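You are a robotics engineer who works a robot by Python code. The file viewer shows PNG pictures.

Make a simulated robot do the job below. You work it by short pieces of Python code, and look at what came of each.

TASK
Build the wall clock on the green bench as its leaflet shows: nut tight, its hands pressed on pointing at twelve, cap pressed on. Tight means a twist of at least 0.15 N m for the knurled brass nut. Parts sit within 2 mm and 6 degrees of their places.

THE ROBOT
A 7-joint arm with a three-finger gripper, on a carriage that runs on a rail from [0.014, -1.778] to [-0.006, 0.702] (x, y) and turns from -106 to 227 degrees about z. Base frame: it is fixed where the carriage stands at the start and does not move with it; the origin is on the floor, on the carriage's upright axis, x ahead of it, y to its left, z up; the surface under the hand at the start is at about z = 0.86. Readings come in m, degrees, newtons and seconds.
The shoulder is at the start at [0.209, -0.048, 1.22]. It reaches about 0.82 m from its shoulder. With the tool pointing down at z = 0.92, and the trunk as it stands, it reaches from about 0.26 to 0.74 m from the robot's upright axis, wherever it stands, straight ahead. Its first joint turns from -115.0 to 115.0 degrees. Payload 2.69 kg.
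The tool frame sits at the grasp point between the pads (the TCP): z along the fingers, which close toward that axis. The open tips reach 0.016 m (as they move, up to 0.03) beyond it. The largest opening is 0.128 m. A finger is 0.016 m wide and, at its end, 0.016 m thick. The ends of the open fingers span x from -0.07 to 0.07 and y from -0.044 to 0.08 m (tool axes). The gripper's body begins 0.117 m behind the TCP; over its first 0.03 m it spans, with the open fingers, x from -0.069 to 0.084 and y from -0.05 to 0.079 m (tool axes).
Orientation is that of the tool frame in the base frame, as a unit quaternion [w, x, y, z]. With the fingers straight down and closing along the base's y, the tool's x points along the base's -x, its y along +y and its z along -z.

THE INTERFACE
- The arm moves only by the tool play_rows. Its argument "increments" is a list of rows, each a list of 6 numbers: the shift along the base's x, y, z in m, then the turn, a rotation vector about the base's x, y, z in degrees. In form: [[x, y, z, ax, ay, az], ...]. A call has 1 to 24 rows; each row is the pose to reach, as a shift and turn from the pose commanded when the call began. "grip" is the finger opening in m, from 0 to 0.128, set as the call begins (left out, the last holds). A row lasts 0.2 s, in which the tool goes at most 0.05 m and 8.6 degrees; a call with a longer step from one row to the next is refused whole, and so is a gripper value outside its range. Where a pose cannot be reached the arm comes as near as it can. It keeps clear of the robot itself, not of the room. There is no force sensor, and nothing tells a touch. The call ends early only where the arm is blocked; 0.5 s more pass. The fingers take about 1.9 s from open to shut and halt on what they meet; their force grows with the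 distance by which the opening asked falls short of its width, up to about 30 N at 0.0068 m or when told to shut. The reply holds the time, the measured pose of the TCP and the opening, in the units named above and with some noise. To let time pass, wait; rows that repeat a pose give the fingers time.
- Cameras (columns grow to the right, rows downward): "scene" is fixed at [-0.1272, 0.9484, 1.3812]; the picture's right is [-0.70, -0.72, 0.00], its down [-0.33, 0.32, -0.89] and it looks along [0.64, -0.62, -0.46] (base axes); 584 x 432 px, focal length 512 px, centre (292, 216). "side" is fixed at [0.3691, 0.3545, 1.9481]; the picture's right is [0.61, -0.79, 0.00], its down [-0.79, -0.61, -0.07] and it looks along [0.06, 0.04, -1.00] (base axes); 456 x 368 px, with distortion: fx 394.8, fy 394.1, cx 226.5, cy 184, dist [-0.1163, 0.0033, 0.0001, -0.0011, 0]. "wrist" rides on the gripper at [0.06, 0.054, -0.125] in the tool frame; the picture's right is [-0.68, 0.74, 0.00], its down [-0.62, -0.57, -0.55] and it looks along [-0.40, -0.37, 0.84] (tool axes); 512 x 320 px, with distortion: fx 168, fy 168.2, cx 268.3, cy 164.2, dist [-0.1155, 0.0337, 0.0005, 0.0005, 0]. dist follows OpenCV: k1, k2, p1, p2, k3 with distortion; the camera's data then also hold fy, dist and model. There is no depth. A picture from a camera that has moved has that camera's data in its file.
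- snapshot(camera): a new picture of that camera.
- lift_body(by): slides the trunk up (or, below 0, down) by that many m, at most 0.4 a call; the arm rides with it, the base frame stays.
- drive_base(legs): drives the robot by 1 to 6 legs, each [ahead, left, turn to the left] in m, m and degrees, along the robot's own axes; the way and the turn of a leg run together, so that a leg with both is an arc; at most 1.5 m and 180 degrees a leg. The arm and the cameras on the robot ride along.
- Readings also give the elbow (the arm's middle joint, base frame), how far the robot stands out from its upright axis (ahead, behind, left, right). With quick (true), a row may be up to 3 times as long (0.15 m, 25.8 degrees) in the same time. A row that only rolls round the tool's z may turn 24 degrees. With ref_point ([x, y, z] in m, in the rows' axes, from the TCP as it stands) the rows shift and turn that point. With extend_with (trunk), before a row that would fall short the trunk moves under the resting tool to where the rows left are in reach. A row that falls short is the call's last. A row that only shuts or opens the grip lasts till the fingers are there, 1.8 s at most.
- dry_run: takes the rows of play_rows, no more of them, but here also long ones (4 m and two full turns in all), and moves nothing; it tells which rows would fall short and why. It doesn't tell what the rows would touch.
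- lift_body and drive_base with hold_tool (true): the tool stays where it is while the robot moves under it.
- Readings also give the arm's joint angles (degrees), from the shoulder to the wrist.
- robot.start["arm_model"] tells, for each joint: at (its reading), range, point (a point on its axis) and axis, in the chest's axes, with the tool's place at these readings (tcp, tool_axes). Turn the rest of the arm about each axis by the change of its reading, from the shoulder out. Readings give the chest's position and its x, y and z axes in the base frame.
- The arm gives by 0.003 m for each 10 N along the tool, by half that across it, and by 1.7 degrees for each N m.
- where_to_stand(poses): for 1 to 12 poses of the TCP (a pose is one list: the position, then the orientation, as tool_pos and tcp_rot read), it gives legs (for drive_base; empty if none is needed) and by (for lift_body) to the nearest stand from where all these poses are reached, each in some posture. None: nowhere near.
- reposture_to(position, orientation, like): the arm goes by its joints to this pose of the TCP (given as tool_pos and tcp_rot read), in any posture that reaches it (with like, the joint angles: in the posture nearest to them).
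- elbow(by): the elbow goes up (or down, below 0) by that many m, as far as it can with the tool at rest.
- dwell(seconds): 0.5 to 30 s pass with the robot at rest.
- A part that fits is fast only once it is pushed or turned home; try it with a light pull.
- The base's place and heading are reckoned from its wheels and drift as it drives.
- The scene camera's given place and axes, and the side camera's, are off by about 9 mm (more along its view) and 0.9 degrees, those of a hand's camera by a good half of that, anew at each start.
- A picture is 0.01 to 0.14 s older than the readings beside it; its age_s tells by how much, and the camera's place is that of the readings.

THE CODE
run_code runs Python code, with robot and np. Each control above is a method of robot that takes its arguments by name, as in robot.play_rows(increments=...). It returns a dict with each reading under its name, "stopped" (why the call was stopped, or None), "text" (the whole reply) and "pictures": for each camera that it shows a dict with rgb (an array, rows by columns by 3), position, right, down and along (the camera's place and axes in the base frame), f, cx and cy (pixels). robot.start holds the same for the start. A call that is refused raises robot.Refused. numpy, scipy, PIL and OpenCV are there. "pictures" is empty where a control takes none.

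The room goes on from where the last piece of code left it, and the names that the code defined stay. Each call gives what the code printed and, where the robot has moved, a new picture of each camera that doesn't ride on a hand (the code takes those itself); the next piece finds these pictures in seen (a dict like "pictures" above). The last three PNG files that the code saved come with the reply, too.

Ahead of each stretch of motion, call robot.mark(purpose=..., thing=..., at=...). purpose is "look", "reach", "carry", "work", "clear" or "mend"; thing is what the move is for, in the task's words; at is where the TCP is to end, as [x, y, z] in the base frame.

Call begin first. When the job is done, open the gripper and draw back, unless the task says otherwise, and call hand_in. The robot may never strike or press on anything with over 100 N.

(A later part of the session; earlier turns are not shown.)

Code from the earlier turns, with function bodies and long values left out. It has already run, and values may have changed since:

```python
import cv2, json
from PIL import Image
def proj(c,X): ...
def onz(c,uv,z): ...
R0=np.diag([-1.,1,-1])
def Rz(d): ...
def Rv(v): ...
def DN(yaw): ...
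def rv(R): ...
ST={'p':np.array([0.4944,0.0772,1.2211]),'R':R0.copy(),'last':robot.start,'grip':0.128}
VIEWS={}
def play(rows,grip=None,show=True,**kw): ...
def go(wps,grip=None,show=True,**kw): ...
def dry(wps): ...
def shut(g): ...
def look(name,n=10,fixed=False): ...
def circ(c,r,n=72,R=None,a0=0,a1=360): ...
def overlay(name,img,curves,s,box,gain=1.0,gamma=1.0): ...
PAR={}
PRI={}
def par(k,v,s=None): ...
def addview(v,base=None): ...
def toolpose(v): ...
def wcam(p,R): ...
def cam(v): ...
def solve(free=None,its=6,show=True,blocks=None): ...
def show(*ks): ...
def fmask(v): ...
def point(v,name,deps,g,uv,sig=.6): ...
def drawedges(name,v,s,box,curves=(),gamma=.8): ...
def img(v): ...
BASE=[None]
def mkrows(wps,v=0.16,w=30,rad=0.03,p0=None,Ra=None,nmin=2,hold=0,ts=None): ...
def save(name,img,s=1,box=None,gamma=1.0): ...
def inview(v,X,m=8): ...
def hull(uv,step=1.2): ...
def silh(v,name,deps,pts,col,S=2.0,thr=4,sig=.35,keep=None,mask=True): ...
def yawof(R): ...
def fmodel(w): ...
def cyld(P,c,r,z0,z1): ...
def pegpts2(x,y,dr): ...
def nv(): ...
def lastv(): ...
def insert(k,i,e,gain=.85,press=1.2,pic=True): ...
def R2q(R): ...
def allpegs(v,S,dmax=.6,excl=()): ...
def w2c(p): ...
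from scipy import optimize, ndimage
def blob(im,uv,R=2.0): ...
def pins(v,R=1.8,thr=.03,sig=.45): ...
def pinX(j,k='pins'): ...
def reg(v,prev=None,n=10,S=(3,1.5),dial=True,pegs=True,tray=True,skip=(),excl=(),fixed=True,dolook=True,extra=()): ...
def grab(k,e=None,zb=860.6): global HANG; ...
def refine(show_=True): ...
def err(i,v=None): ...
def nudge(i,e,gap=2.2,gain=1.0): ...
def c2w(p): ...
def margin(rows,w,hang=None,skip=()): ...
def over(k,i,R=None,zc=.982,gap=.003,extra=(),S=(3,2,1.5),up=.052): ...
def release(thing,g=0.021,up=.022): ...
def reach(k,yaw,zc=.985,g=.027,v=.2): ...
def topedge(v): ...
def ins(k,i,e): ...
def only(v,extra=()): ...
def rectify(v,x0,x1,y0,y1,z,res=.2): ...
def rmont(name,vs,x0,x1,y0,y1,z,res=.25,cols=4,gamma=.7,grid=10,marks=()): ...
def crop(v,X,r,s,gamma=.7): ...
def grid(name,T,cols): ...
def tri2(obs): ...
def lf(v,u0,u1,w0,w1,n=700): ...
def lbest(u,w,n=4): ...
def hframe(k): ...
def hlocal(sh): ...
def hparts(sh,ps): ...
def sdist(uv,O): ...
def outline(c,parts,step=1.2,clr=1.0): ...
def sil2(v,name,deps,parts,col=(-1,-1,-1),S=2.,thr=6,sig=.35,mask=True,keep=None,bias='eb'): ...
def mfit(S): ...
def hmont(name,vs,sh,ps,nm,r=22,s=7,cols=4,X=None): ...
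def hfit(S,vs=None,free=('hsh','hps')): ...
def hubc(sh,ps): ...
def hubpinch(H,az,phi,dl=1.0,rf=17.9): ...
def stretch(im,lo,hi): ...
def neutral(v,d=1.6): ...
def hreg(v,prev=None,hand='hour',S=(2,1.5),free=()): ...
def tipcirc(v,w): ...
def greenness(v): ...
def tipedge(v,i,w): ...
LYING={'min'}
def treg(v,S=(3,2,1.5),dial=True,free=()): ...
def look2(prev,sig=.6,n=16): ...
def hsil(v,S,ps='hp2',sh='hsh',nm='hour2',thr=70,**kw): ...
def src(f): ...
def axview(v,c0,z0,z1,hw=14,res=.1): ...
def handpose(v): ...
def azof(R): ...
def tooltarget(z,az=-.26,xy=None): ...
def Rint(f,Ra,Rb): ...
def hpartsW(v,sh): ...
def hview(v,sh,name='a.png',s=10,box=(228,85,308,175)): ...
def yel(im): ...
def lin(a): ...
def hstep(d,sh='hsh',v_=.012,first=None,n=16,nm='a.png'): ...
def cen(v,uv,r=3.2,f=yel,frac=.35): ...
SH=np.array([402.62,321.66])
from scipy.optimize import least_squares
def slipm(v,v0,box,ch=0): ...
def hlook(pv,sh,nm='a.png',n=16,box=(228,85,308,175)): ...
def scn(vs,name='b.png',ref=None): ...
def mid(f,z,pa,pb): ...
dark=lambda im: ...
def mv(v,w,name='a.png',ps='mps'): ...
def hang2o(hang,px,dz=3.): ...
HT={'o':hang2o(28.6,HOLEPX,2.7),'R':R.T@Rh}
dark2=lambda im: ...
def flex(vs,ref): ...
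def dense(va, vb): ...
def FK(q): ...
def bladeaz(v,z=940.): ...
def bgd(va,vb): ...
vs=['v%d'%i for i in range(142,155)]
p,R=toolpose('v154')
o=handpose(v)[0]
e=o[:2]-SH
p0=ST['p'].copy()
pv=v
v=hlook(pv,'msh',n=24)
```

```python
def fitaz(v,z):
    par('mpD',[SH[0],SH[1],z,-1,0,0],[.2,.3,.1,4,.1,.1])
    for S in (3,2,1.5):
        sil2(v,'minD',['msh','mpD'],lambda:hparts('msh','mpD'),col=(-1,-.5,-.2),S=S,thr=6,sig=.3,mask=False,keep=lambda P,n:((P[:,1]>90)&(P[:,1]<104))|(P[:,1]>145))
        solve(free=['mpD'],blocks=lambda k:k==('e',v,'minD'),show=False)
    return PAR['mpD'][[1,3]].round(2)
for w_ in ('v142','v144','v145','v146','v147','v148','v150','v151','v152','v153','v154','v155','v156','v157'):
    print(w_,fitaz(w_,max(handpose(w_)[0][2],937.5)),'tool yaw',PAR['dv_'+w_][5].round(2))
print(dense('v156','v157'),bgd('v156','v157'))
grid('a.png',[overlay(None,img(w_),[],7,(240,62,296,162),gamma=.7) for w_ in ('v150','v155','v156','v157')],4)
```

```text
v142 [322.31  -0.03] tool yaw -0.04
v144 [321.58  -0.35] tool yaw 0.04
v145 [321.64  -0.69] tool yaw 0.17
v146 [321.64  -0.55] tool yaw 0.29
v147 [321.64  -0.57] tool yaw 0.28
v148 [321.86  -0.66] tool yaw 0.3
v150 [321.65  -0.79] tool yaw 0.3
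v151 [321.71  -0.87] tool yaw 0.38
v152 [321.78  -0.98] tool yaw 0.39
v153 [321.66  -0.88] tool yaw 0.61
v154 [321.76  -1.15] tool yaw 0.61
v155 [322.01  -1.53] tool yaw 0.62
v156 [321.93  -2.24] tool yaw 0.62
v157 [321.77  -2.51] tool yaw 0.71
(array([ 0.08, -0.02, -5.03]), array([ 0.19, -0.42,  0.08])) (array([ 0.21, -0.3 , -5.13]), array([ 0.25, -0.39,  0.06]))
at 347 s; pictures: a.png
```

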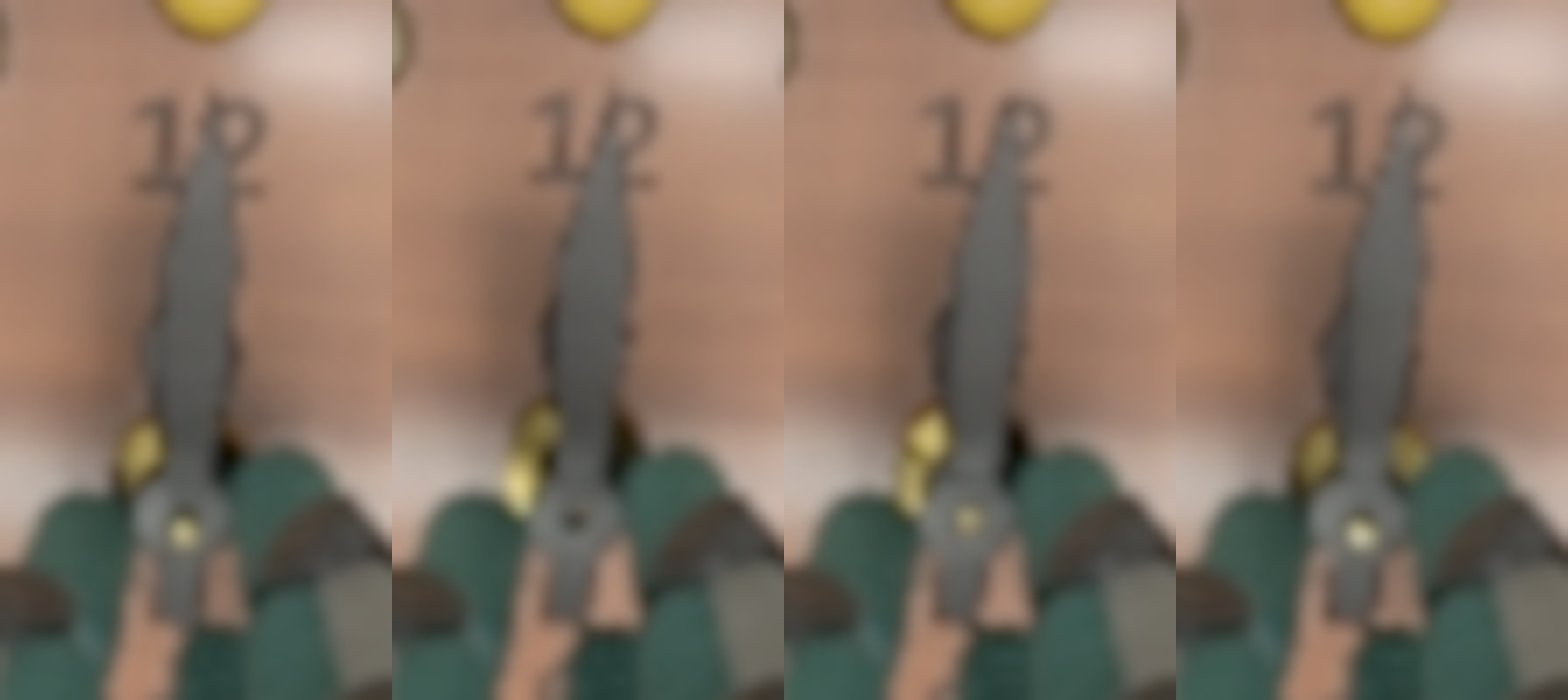

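```python
print('mov',PAR['mov'].round(2),'plate',PAR['plate'].round(2),[ (k,PAR[k].round(2)) for k in ('dA','dH','dL','dM')])
pv=lastv(); go([(ST['p']+[0,0,.0030],None,.007)])
p0=ST['p'].copy(); play([(p0,ST['R'])]*3+mkrows([(p0+[0,0,.0028],None,.005)]),grip=.0192)
v=hlook(pv,'msh',box=(228,62,308,162),n=32); print('rise',dense(pv,v),'az',fitaz(v,937.5)); scn(['v152',pv,v])
```

```text
mov [396.86 321.03 902.46  29.93  28.98   0.58] plate [402.62 320.8  867.54  74.92  74.85   0.51] [('dA', array([391.03, 565.53, 909.97,   0.01,   0.25,  25.25])), ('dH', array([401.93, 321.  , 919.63,  -0.03,   0.06,   0.31])), ('dL', array([402.18, 321.03, 919.66,  -0.08,   0.05,  -1.44])), ('dM', array([402.15, 322.01, 919.51,  -0.07,   0.09,  -0.26]))]
t 347.4 cmd [0.3928 0.3215 0.9662] meas-cmd mm [-0.2 -3.3 -0.2] deg [ 0.33 -0.8   0.47] w 0.0196 q [-37.6, 5.5, 6.2, 133.6, -12.5, 45.9, 155.0] chest 1.119  
t 349.2 cmd [0.3928 0.3215 0.969 ] meas-cmd mm [ 0.4 -4.6 -1.2] deg [ 0.05 -0.42  0.26] w 0.0203 q [-37.7, 5.4, 6.2, 133.1, -13.0, 47.0, 154.9] chest 1.1201  
dv_v158 [ 0.33  1.35 -0.28 -0.17 -0.19  0.22] +- [0.15 0.18 0.18 0.12 0.13 0.06]
  pins 28 [-0.04  0.05] [0.14 0.15]
v158 hub [401.92 321.41 938.46] err [-0.7  -0.25] az -0.84 tilt [-0.12  0.1   0.  ]
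rise (array([-0.62, -0.18,  0.84]), array([-0.27,  0.51, -0.51])) az [321.81  -2.55]
at 349 s; pictures: scene, side, a.png, b.png
```

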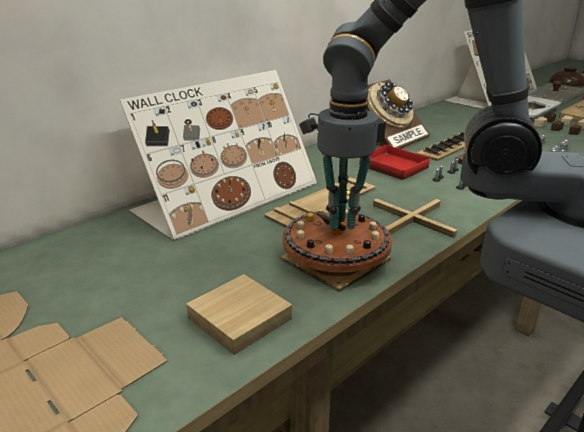

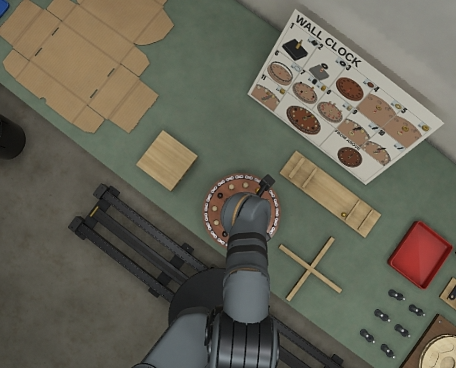

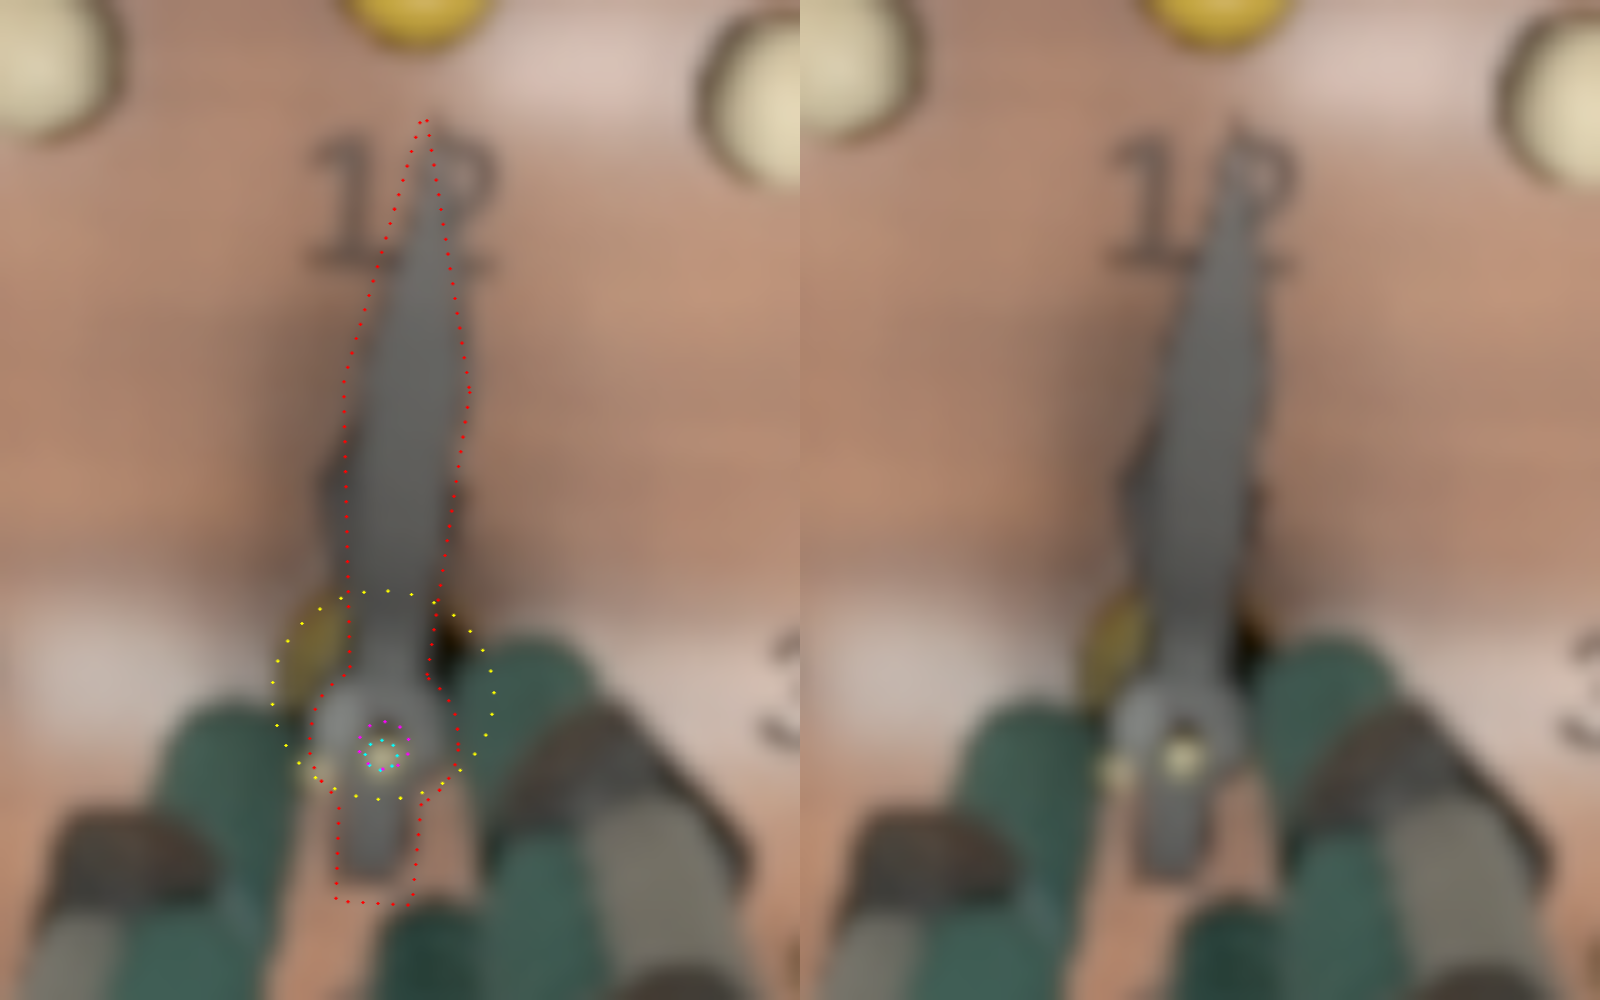

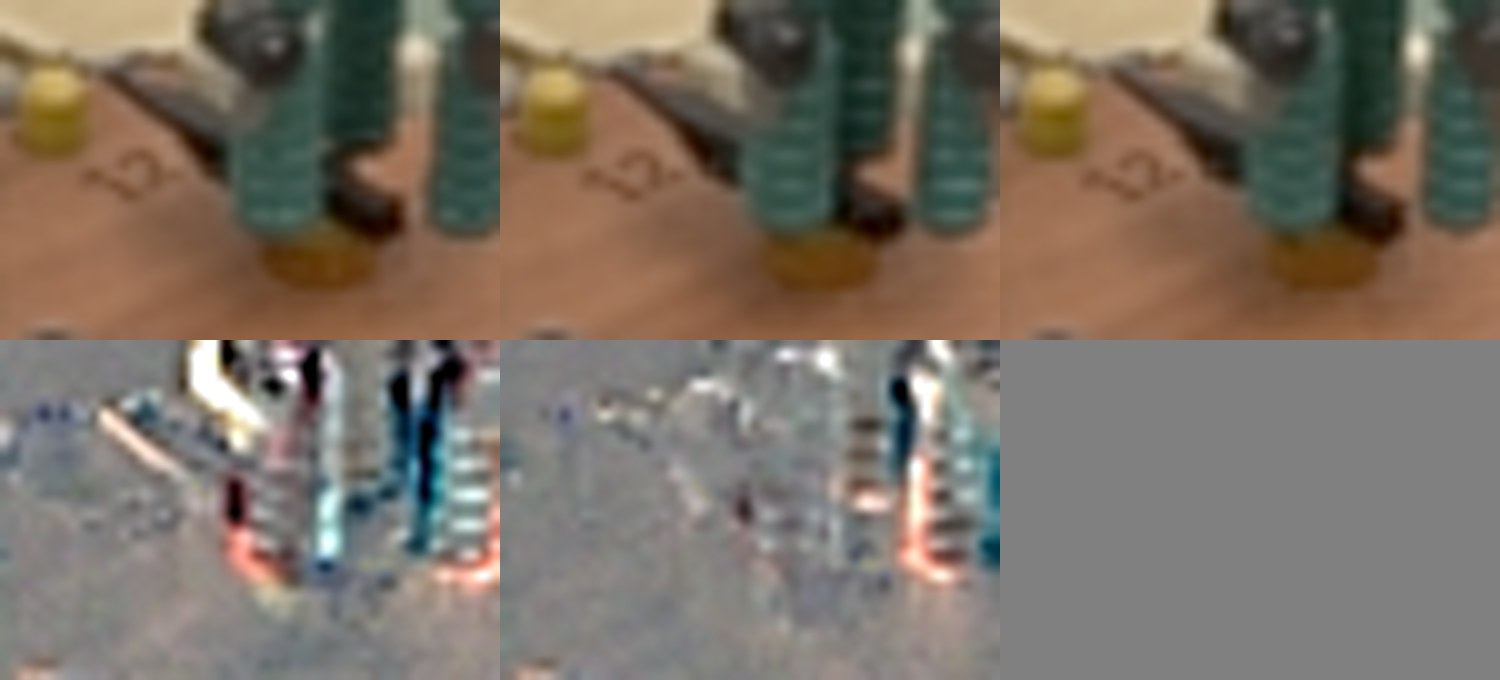

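```python
robot.mark(purpose='clear',thing='minute hand',at=[float(x) for x in ST['p']+[0,0,.025]])
pv=lastv(); shut(.027)
v=hlook(pv,'msh',box=(228,62,308,162),n=32); print('spring-back',round(handpose(v)[0][2]-handpose(pv)[0][2],2),dense(pv,v),'az',fitaz(v,937.5)); scn(['v157',pv,v])
```

```text
t 349.8 cmd [0.3928 0.3215 0.969 ] meas-cmd mm [ 0.5 -4.6 -1. ] deg [ 0.05 -0.42  0.26] w 0.027 q [-37.7, 5.4, 6.2, 133.1, -13.0, 47.0, 154.9] chest 1.1201  
dv_v159 [ 0.44  1.32  0.42 -0.12 -0.21  0.22] +- [0.15 0.18 0.18 0.12 0.13 0.06]
  pins 27 [-0.08  0.08] [0.1  0.13]
v159 hub [402.05 321.4  939.16] err [-0.57 -0.26] az -0.84 tilt [-0.08  0.08  0.  ]
spring-back 0.7 (array([0.06, 0.01, 0.72]), array([ 0.02, -0.08,  0.  ])) az [321.77  -2.55]
at 350 s; pictures: scene, side, a.png, b.png
```

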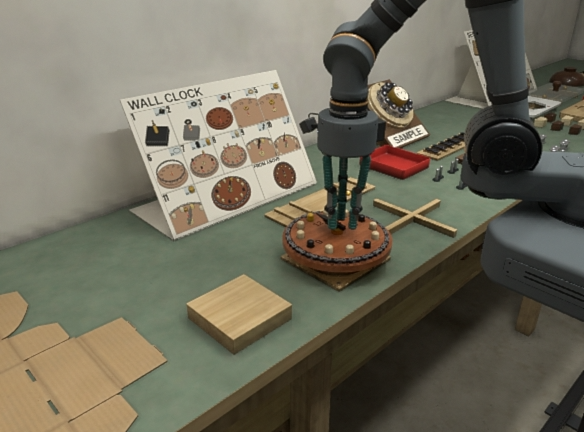

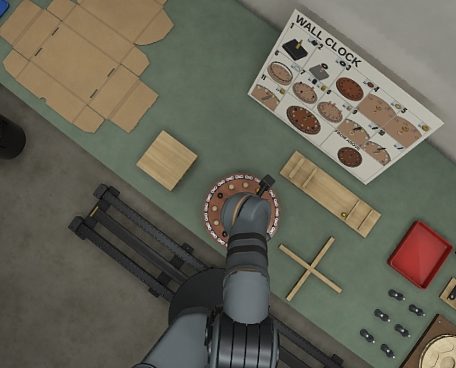

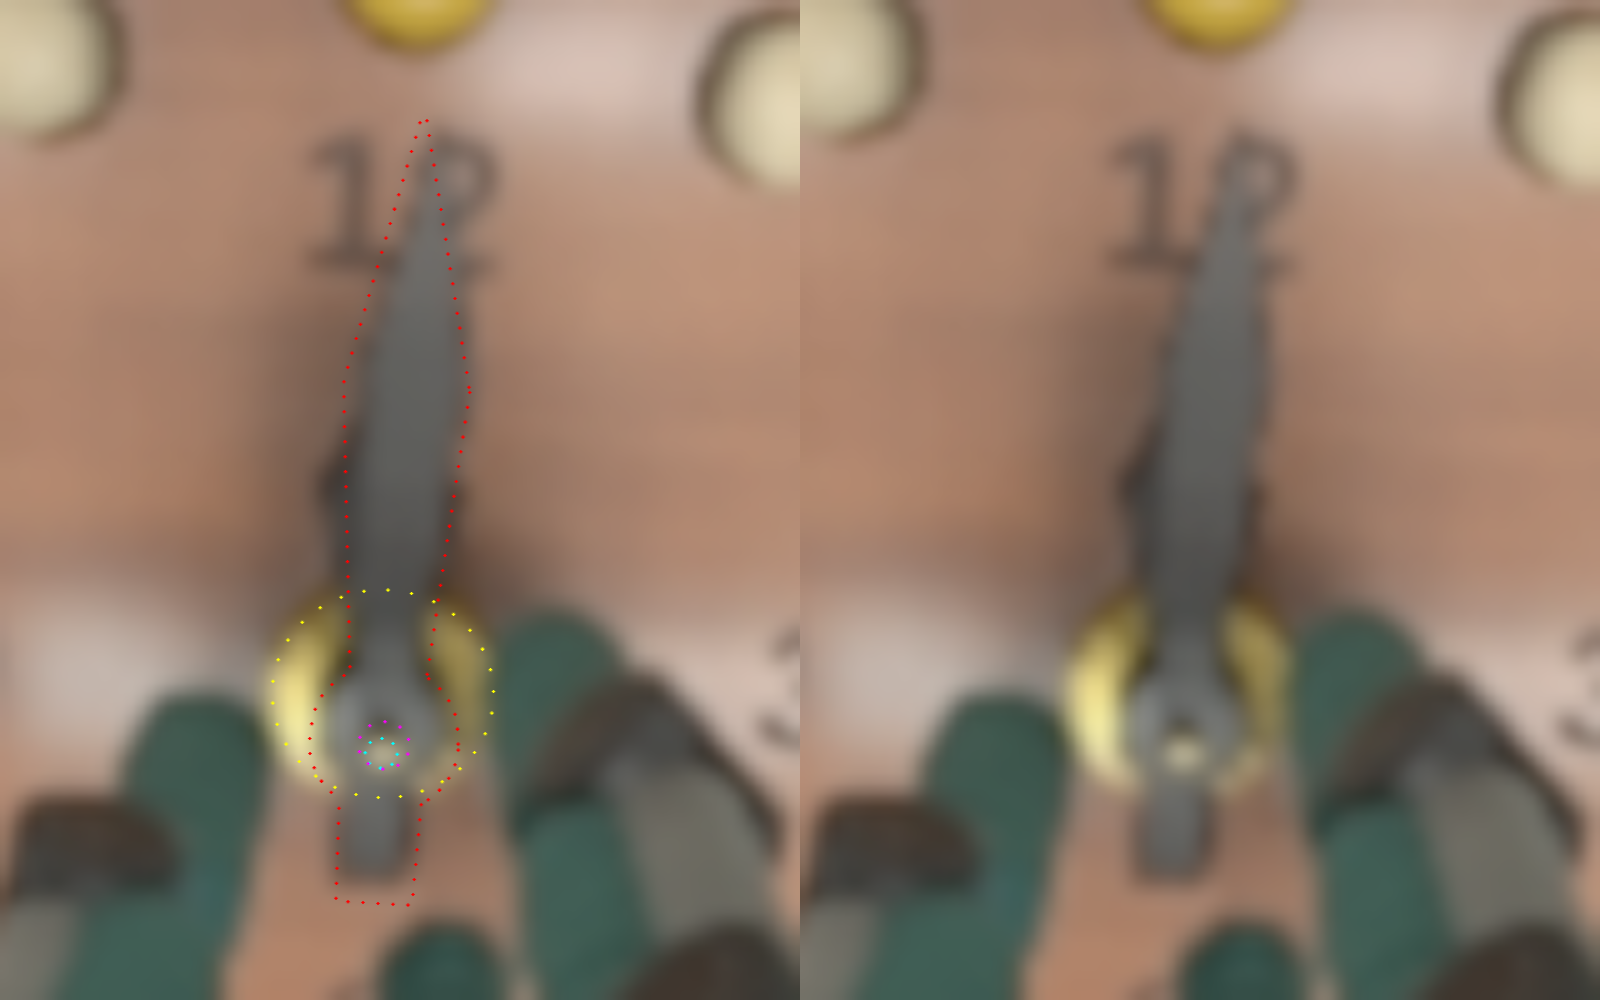

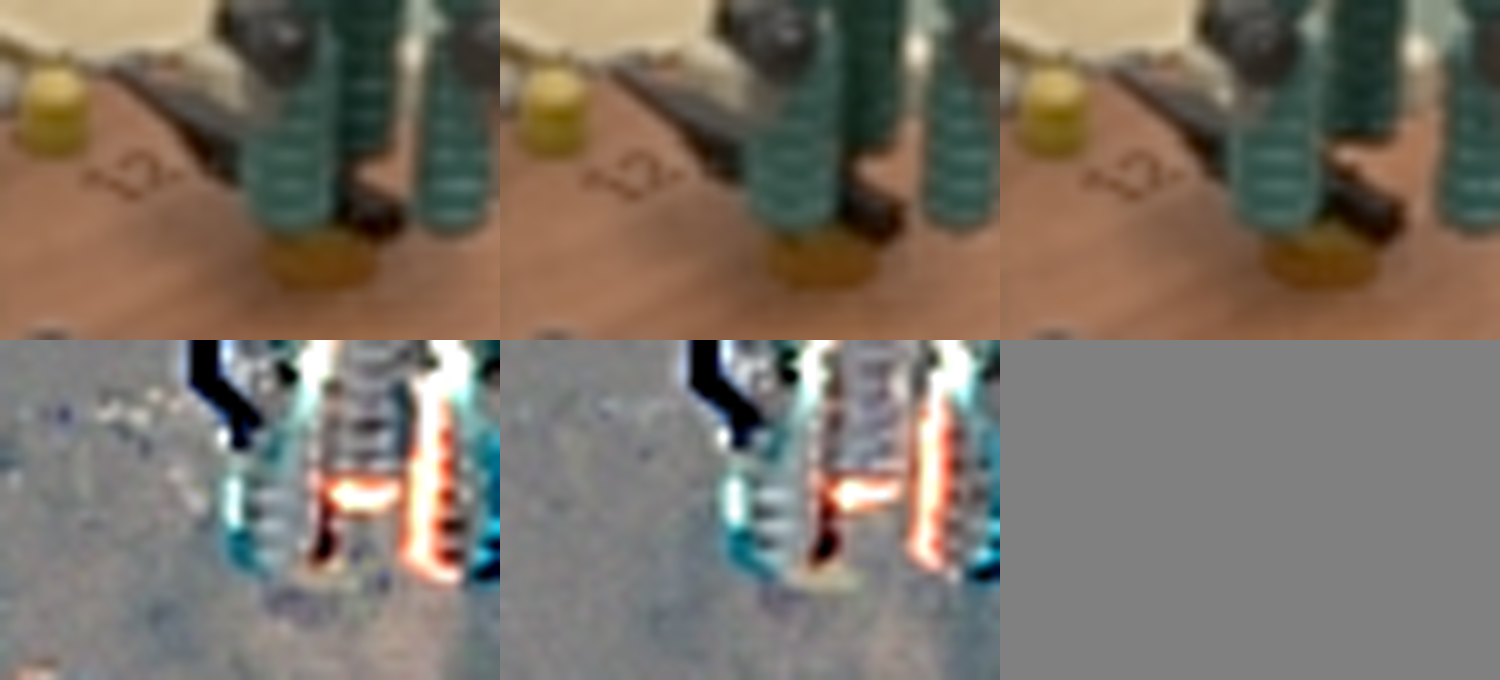

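```python
show('Pcap'); X=np.array([569,91,871])*1e-3
vs=[v for v in VIEWS if v.startswith('v') and 'dv_'+v in PAR and inview(v,X) is not None]
L=sorted([(round(float(inview(v,X)[1]),3),v) for v in vs if not fmask(v)[tuple(inview(v,X)[0][::-1].round().astype(int))]]); print(L[:30])
grid('a.png',[crop(v,X,18,8) for d,v in L[:24]],6)
for k in ('rib1','rib2','tray'): show(k)
```

```text
Pcap [568.52  91.09 873.02] +- [3.11 3.49 4.13]
[(0.163, 'v114'), (0.163, 'v115'), (0.163, 'v116'), (0.163, 'v117'), (0.173, 'v26'), (0.175, 'v29'), (0.175, 'v30'), (0.177, 'v27'), (0.178, 'v118'), (0.185, 'v113'), (0.186, 'v28'), (0.19, 'v45'), (0.19, 'v47'), (0.243, 'v59'), (0.243, 'v60'), (0.263, 'v57'), (0.263, 'v58'), (0.268, 'v2'), (0.268, 'v56'), (0.273, 'v61'), (0.274, 'v62'), (0.283, 'v3'), (0.283, 'v3g'), (0.3, 'v49'), (0.301, 'v50'), (0.308, 'v48'), (0.327, 'v96'), (0.335, 'v95'), (0.34, 'v51'), (0.34, 'v52')]
rib1 [592.49 272.32 874.31  33.18   5.52   0.38] +- [0.53 0.28 0.42 0.52 0.09 0.08]
rib2 [593.15 227.11 874.31  33.18   3.58   0.38] +- [0.54 0.28 0.42 0.52 0.09 0.1 ]
tray [593.61 152.29 866.51  40.06 150.03   0.37] +- [0.29 0.31 0.36 0.05 0.16 0.07]
at 350 s; pictures: a.png
```

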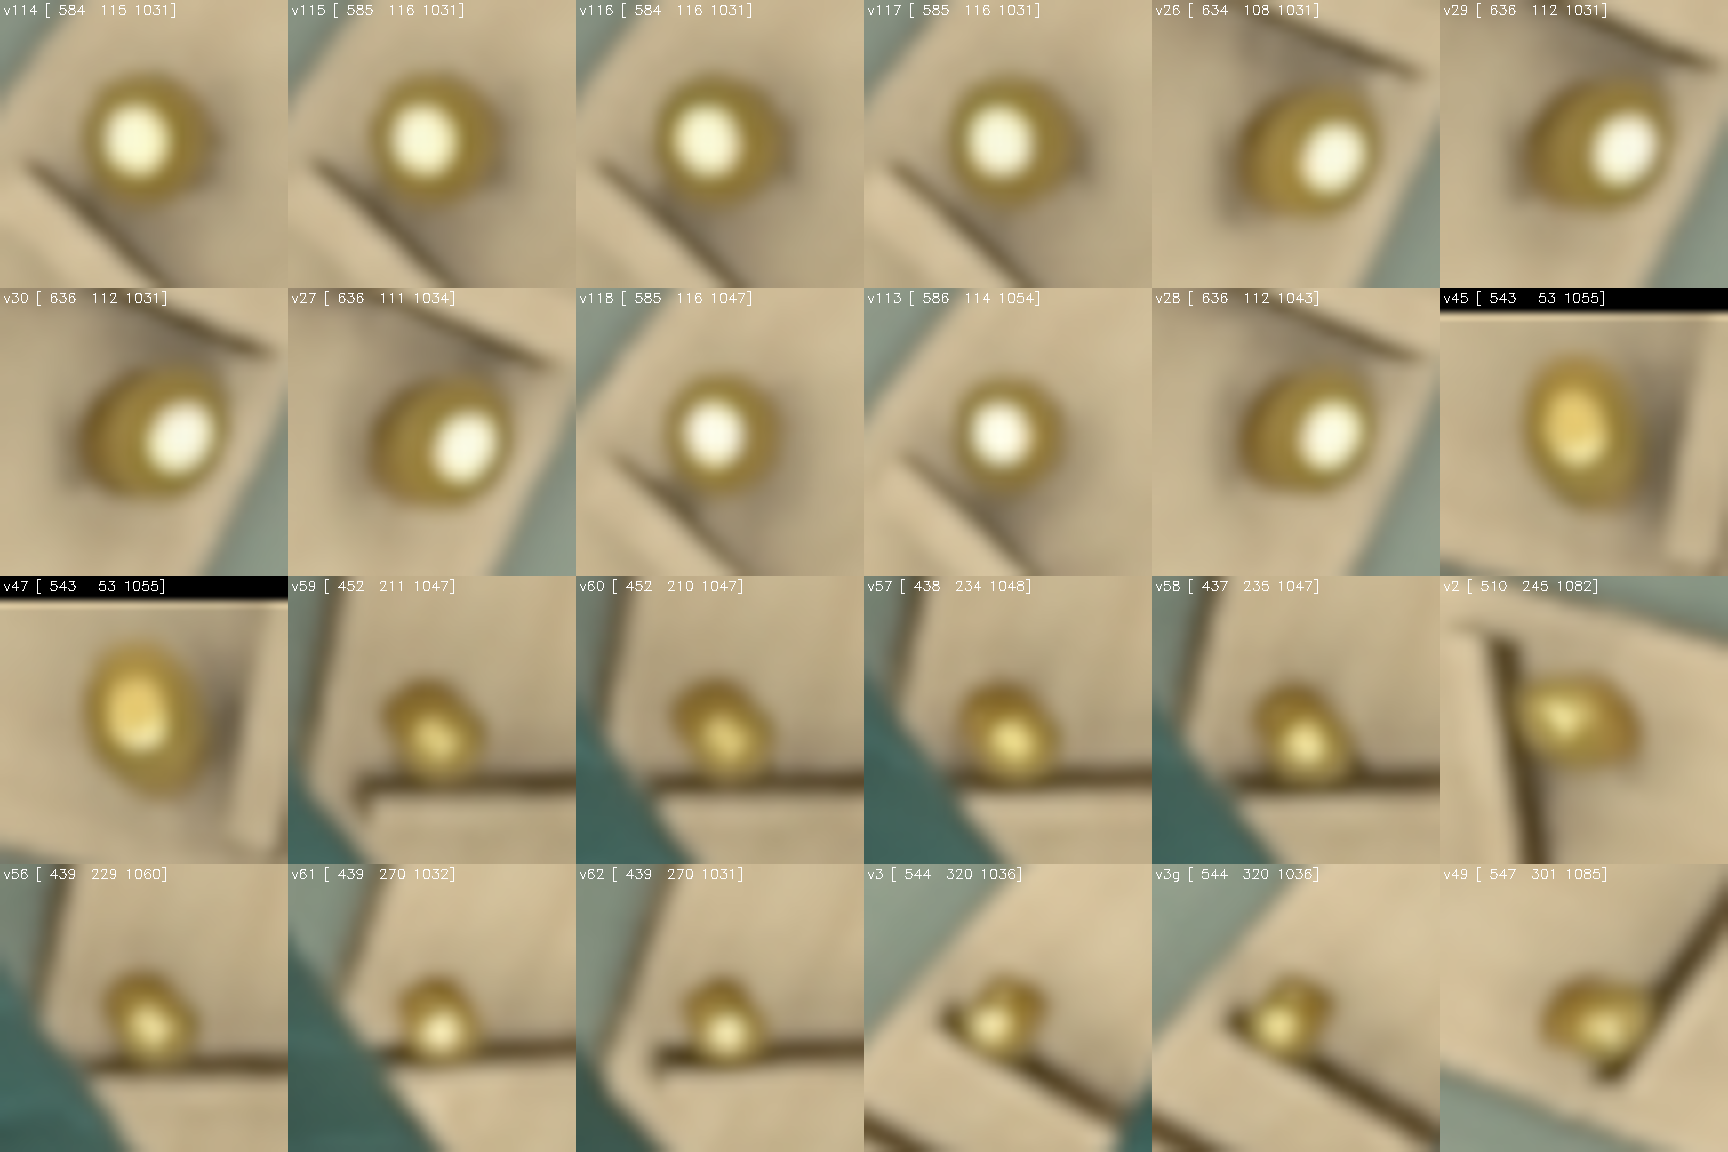

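```python
par('csh',[6.3,7.,3.,11.,.55],[1,3,1.5,3,.2]); par('cps',[568.5,91.5,866.7],[3,3,.3])
def clocal():
    r,h1,r2,h,b=PAR['csh']; a=np.linspace(0,2*np.pi,28,endpoint=False); P=[]
    prof=[(r,0),(r,h1),(r2+(r-r2)*(.5+b*.35),h1+(h-h1)*(.5+b*.35)),(r2,h)]
    for rr,z in prof: P.append(np.c_[rr*np.cos(a),rr*np.sin(a),np.full(len(a),z)])
    return np.vstack(P)
def cpts(k='cps',sh=None): return (clocal()+PAR[k]+(0 if sh is None else np.r_[PAR[sh],0]))*1e-3
CV=['v114','v115','v116','v117','v118','v113','v26','v29','v27','v28','v45','v47','v59','v57','v2','v56','v61','v3','v49']
def capsil(v,S,k='cps',sh=None,mask=True,keep=None,sig=.35,col=(0,-.3,-1)): return silh(v,'cap',['csh',k]+([sh] if sh else []),lambda:cpts(k,sh),col=col,S=S,thr=4,mask=mask,keep=keep,sig=sig)
def captop(v,k='cps',sh=None,sig=.25):
    X=lambda:PAR[k]+[0,0,PAR['csh'][3]]+(0 if sh is None else np.r_[PAR[sh],0])
    u=cen(v,proj(cam(v),X()*1e-3)[0],4.5,f=lambda im:np.clip(im[...,2]-110,0,None),frac=.35); point(v,'captop',['csh',k]+([sh] if sh else []),X,u,sig); return u
for v in CV: par('cs_'+v,[0,0],[.15,.15] if int(v[1:])>110 else [.9,.9])
for S in (3.5,2,1.5):
    for v in CV: capsil(v,S,sh='cs_'+v)
    if S<3:
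        for v in CV[:10]: captop(v,sh='cs_'+v)
    solve(free=['csh','cps']+['cs_'+v for v in CV],blocks=lambda k:len(k)>2 and k[2] in('cap','captop')); show('csh','cps')
T=[]
for v in CV[::1][:18]:
    c=cam(v); X=(PAR['cps']+np.r_[PAR['cs_'+v],0])*1e-3; u=proj(c,X+[0,0,.005])[0]; r=15; x0,y0=max(int(u[0]-r),0),max(int(u[1]-r),0)
    t=overlay(None,img(v),[hull(proj(c,cpts('cps','cs_'+v)),1.5)[0],proj(c,circ(X+[0,0,PAR['csh'][3]*1e-3],PAR['csh'][2]*1e-3,12))],9,(x0,y0,x0+2*r,y0+2*r),gamma=.8); T.append(cv2.resize(t,(270,270)))
grid('a.png',T,6)
rmont('b.png',['v114','v118','v29','v138'],545,615,55,125,874.5,res=.2,cols=4,marks=[circ(PAR['cps'],PAR['csh'][0],20)])
```

```text
cost 120.2 n 693 it 5
csh [ 6.32  8.71  2.56 13.17  0.54] +- [0.05 0.46 1.01 0.87 0.18]
cps [568.79  91.32 867.41] +- [0.09 0.1  0.23]
cost 127.5 n 740 it 5
csh [ 6.29  9.48  3.22 12.33  0.74] +- [0.05 0.46 0.98 0.31 0.15]
cps [568.78  91.4  867.41] +- [0.08 0.09 0.23]
cost 108.6 n 732 it 4
csh [ 6.29  9.5   3.31 12.2   0.73] +- [0.04 0.44 0.97 0.3  0.16]
cps [568.77  91.39 867.41] +- [0.08 0.09 0.23]
at 350 s; pictures: a.png, b.png
```

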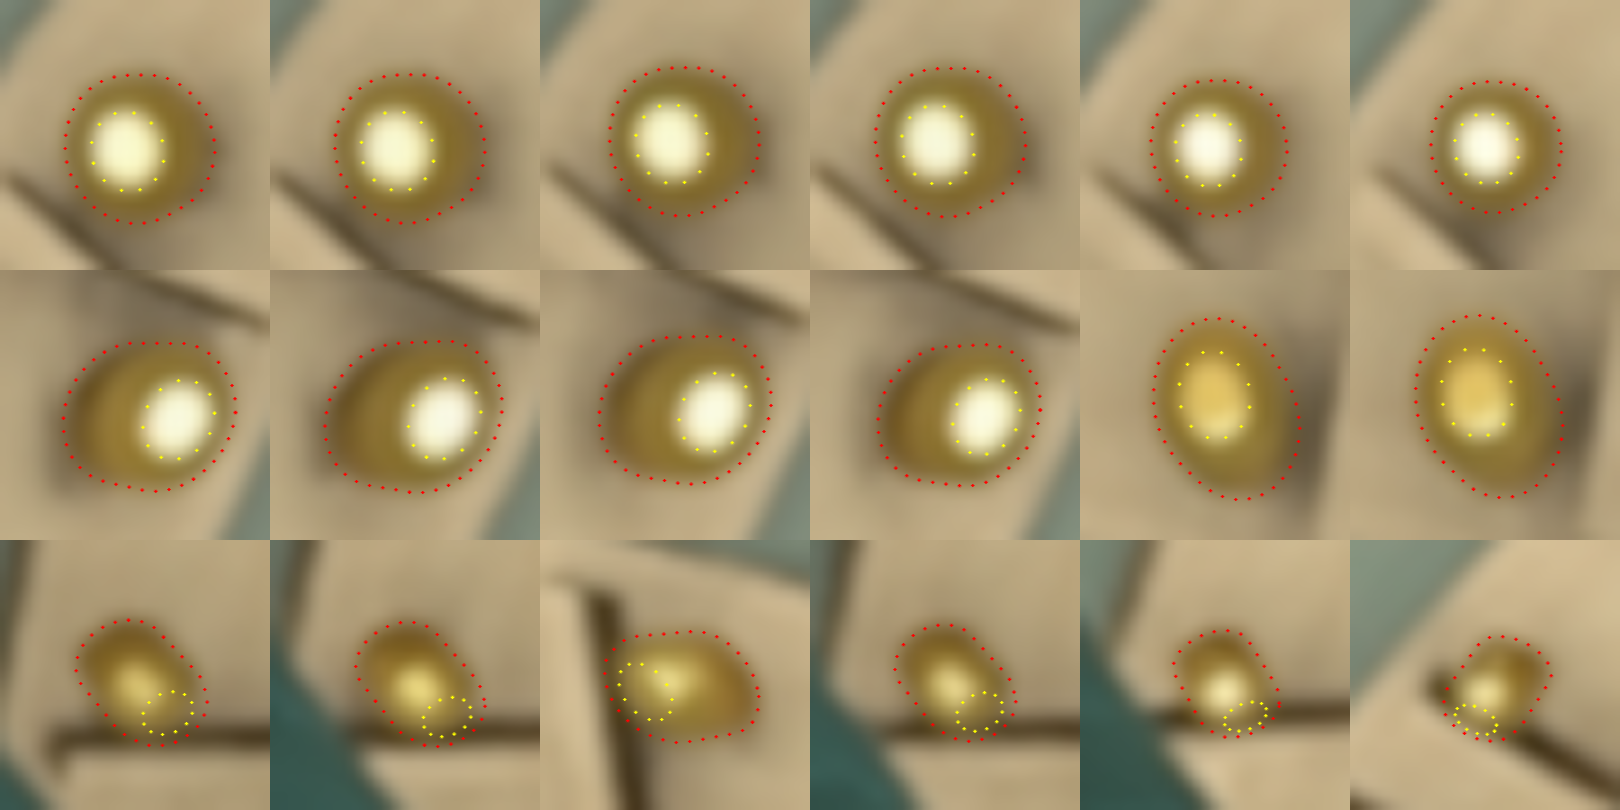

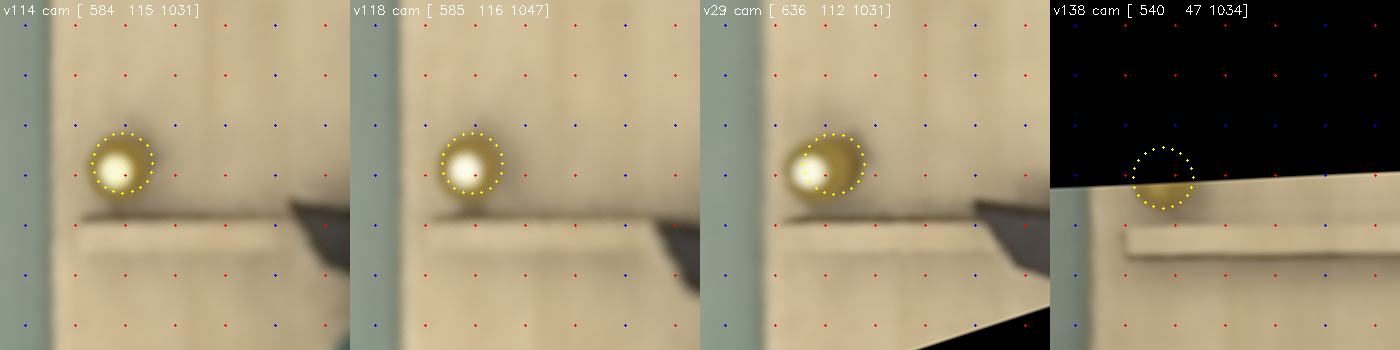

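```python
ct=cam('tool'); T=[]
for bis in (150,270,30):
    P=R0.T@np.array([8.4*np.cos(np.radians(bis)),8.4*np.sin(np.radians(bis)),-30.]); Q=(clocal()@R0+P)*1e-3
    T.append(overlay(None,img('v141'),[hull(proj(ct,Q),1)[0],proj(ct,(P-[0,0,12])*1e-3)],7,(232,110,304,170),gamma=.7))
grid('a.png',T,3)
def rib_d(P):
    q=np.c_[np.abs(P[:,0]-594.5)-33.5,np.abs(P[:,1]-77.6)-3.4,P[:,2]-874.7]; return (np.linalg.norm(np.maximum(q,0),axis=1)+np.minimum(q.max(1),0)).min()
C=PAR['cps'][:2]
for bis in (270,275,280,285):
    ax=C-8.5*np.array([np.cos(np.radians(bis)),np.sin(np.radians(bis))]); R=DN(bis-150)
    for w in (.024,.017):
        F=[f@R.T*1e3+np.r_[ax,866.9+29.7] for f in fmodel(w)]; print(bis,w,'rib',[round(float(rib_d(f)),1) for f in F],'cap',[round(float(cyld(f,C,6.3,866,879.5).min()),1) for f in F])
```

```text
270 0.024 rib [5.1, 0.9, 30.9] cap [3.1, 3.1, 14.2]
270 0.017 rib [4.5, 2.6, 27.4] cap [-0.0, -0.0, 10.7]
275 0.024 rib [3.9, 2.4, 30.8] cap [3.1, 3.1, 14.2]
275 0.017 rib [3.4, 3.9, 27.3] cap [-0.0, -0.0, 10.7]
280 0.024 rib [2.8, 3.9, 30.5] cap [3.1, 3.1, 14.2]
280 0.017 rib [2.4, 5.1, 27.0] cap [-0.0, -0.0, 10.7]
285 0.024 rib [1.7, 5.4, 29.9] cap [3.1, 3.1, 14.2]
285 0.017 rib [1.3, 6.3, 26.5] cap [-0.0, -0.0, 10.7]
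at 350 s; pictures: a.png
```

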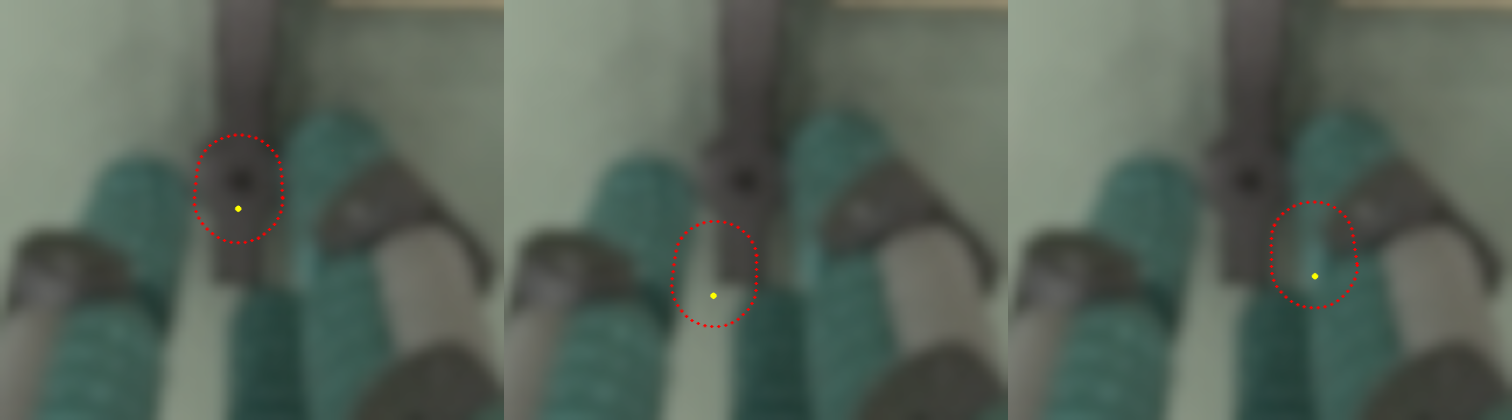

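```python
BIS=278; ax=C-8.5*np.array([np.cos(np.radians(BIS)),np.sin(np.radians(BIS))]); Rc=DN(BIS-270)
tC=w2c([ax[0]*1e-3+.0015,ax[1]*1e-3+.0006,.9]); tC[2]=.9145; print(tC.round(4))
p0=ST['p'].copy(); Ra=ST['R']
up=mkrows([(p0+[0,0,.024],None,.07)])
wps=[(p0+[0,0,.022],None,.07),(mid(.06,1.0,p0,tC),Rint(.06,Ra,Rc),.12),(mid(.45,.997,p0,tC),Rint(.5,Ra,Rc),.2),(mid(1,.945,p0,tC),Rc,.2),(tC,None,.06)]
rows=mkrows(wps,w=40); m=margin(rows,.027); print(len(rows),m[1::2]); print(dry([(r[0],r[1]) for r in rows[::2]]+[rows[-1]]))
```

```text
[0.5673 0.1026 0.9145]
24 [(6.2, 'shaft'), (7.2, 'shaft'), (15.8, 'shaft'), (20.9, 'shaft'), (22.1, 'shaft'), (27.0, 'shaft'), (34.4, 'h3'), (33.9, 'h2'), (33.4, 'h2'), (33.0, 'h2'), (33.9, 'h2'), (40.0, 'h2'), (44.8, 'dial'), (54.6, 'dial'), (67.8, 'dial'), (65.5, 'tray'), (58.3, 'tray'), (52.4, 'tray'), (46.6, 'tray'), (40.1, 'tray'), (31.1, 'tray'), (19.5, 'tray'), (10.8, 'tray'), (7.6, 'tray')]
every row is in reach
at 350 s; pictures: scene, side
```

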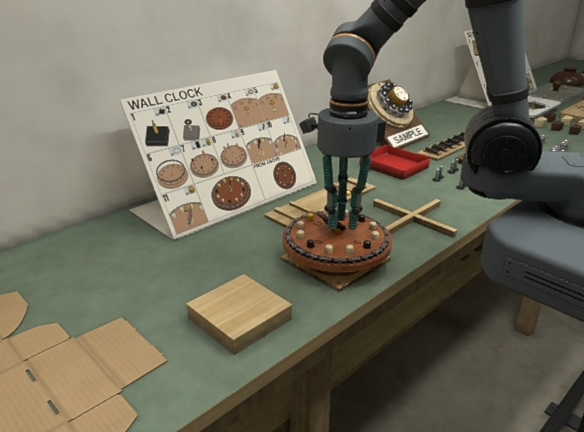

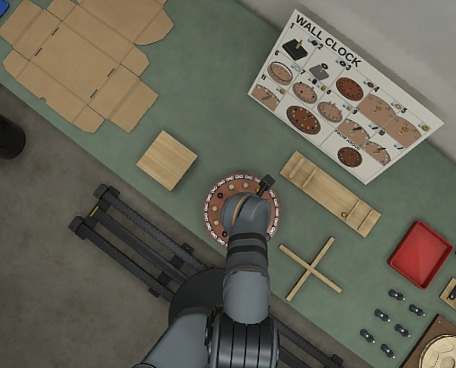

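```python
pv=lastv(); go([(p0+[0,0,.022],None,.07)])
vH=nv(); reg(vH,prev='v155',n=16,S=(3,2,1.5),pegs=False,tray=False); print('minute az',fitaz(vH,937.5))
save('b.png',img(vH),8,(218,50,318,150),gamma=.7)
robot.mark(purpose='reach',thing='cap',at=[float(tC[0]),float(tC[1]),.8995])
p0=ST['p'].copy()
wps=[(mid(.06,1.0,p0,tC),Rint(.06,Ra,Rc),.12),(mid(.45,.997,p0,tC),Rint(.5,Ra,Rc),.2),(mid(1,.945,p0,tC),Rc,.2),(tC,None,.06)]
rows=mkrows(wps,w=40); assert min(x for x,_ in margin(rows,.027))>6
play(rows,grip=.0238)
v=nv(); look(v,16,fixed=True); addview(v,BASE[0]); PRI['dv_'+v]=(np.array([-1.5,-.6,1.2,0,.1,.2]),np.array([1.2,1.2,1.,.2,.2,.2])); PAR['dv_'+v]=PRI['dv_'+v][0].copy()
LYING.clear(); p,R=treg(v,S=(3,2,1.5)); 
def capv(v,w,k='cps',name='a.png'):
    c=cam(v); A=overlay(None,img(v),[hull(proj(c,cpts(k)),1.2)[0],tipcirc(v,w)],10,(228,105,308,175),gamma=.7)
    Image.fromarray(np.hstack([A,overlay(None,img(v),[],10,(228,105,308,175),gamma=.7)])).save(name)
for S in (2.5,1.5):
    capsil(v,S,sig=.2); only(v)
show('dv_'+v); p,R=toolpose(v); print((p*1e3).round(2),yawof(R),'axis minus plan',(p[:2]*1e3+R[:2,2]*40-ax).round(2)); capv(v,.0238); drawedges('c.png',v,2.5,(0,0,512,320))
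```

```text
t 351.0 cmd [0.3928 0.3215 0.991 ] meas-cmd mm [ 1.  -4.3 -0.8] deg [ 0.09 -0.52  0.26] w 0.027 q [-37.3, 5.0, 3.4, 130.1, -14.9, 53.8, 152.9] chest 1.1201  
dv_v160 [ 1.49  1.08  0.15 -0.07 -0.17  0.24] +- [0.21 0.23 0.21 0.13 0.14 0.06]
  pins 27 [-0.04  0.04] [0.14 0.12]
minute az [321.64  -2.3 ]
t 356.0 cmd [0.5673 0.1026 0.9145] meas-cmd mm [ 0.4 -1.8 -0.9] deg [0.31 0.48 0.26] w 0.024 q [12.7, -19.3, 31.7, 107.2, -12.1, 48.4, -14.7] chest 1.1199  
dv_v161 [-0.93  0.21  0.43 -0.01  0.29 -0.06] +- [0.18 0.43 0.22 0.14 0.13 0.07]
dv_v161 [-0.89  1.03  0.56 -0.25  0.26 -0.11] +- [0.15 0.21 0.21 0.09 0.12 0.05]
[567.97 101.27 912.78] 8.151409821797117 axis minus plan [0.29 1.48]
at 356 s; pictures: scene, side, b.png, a.png, c.png
```

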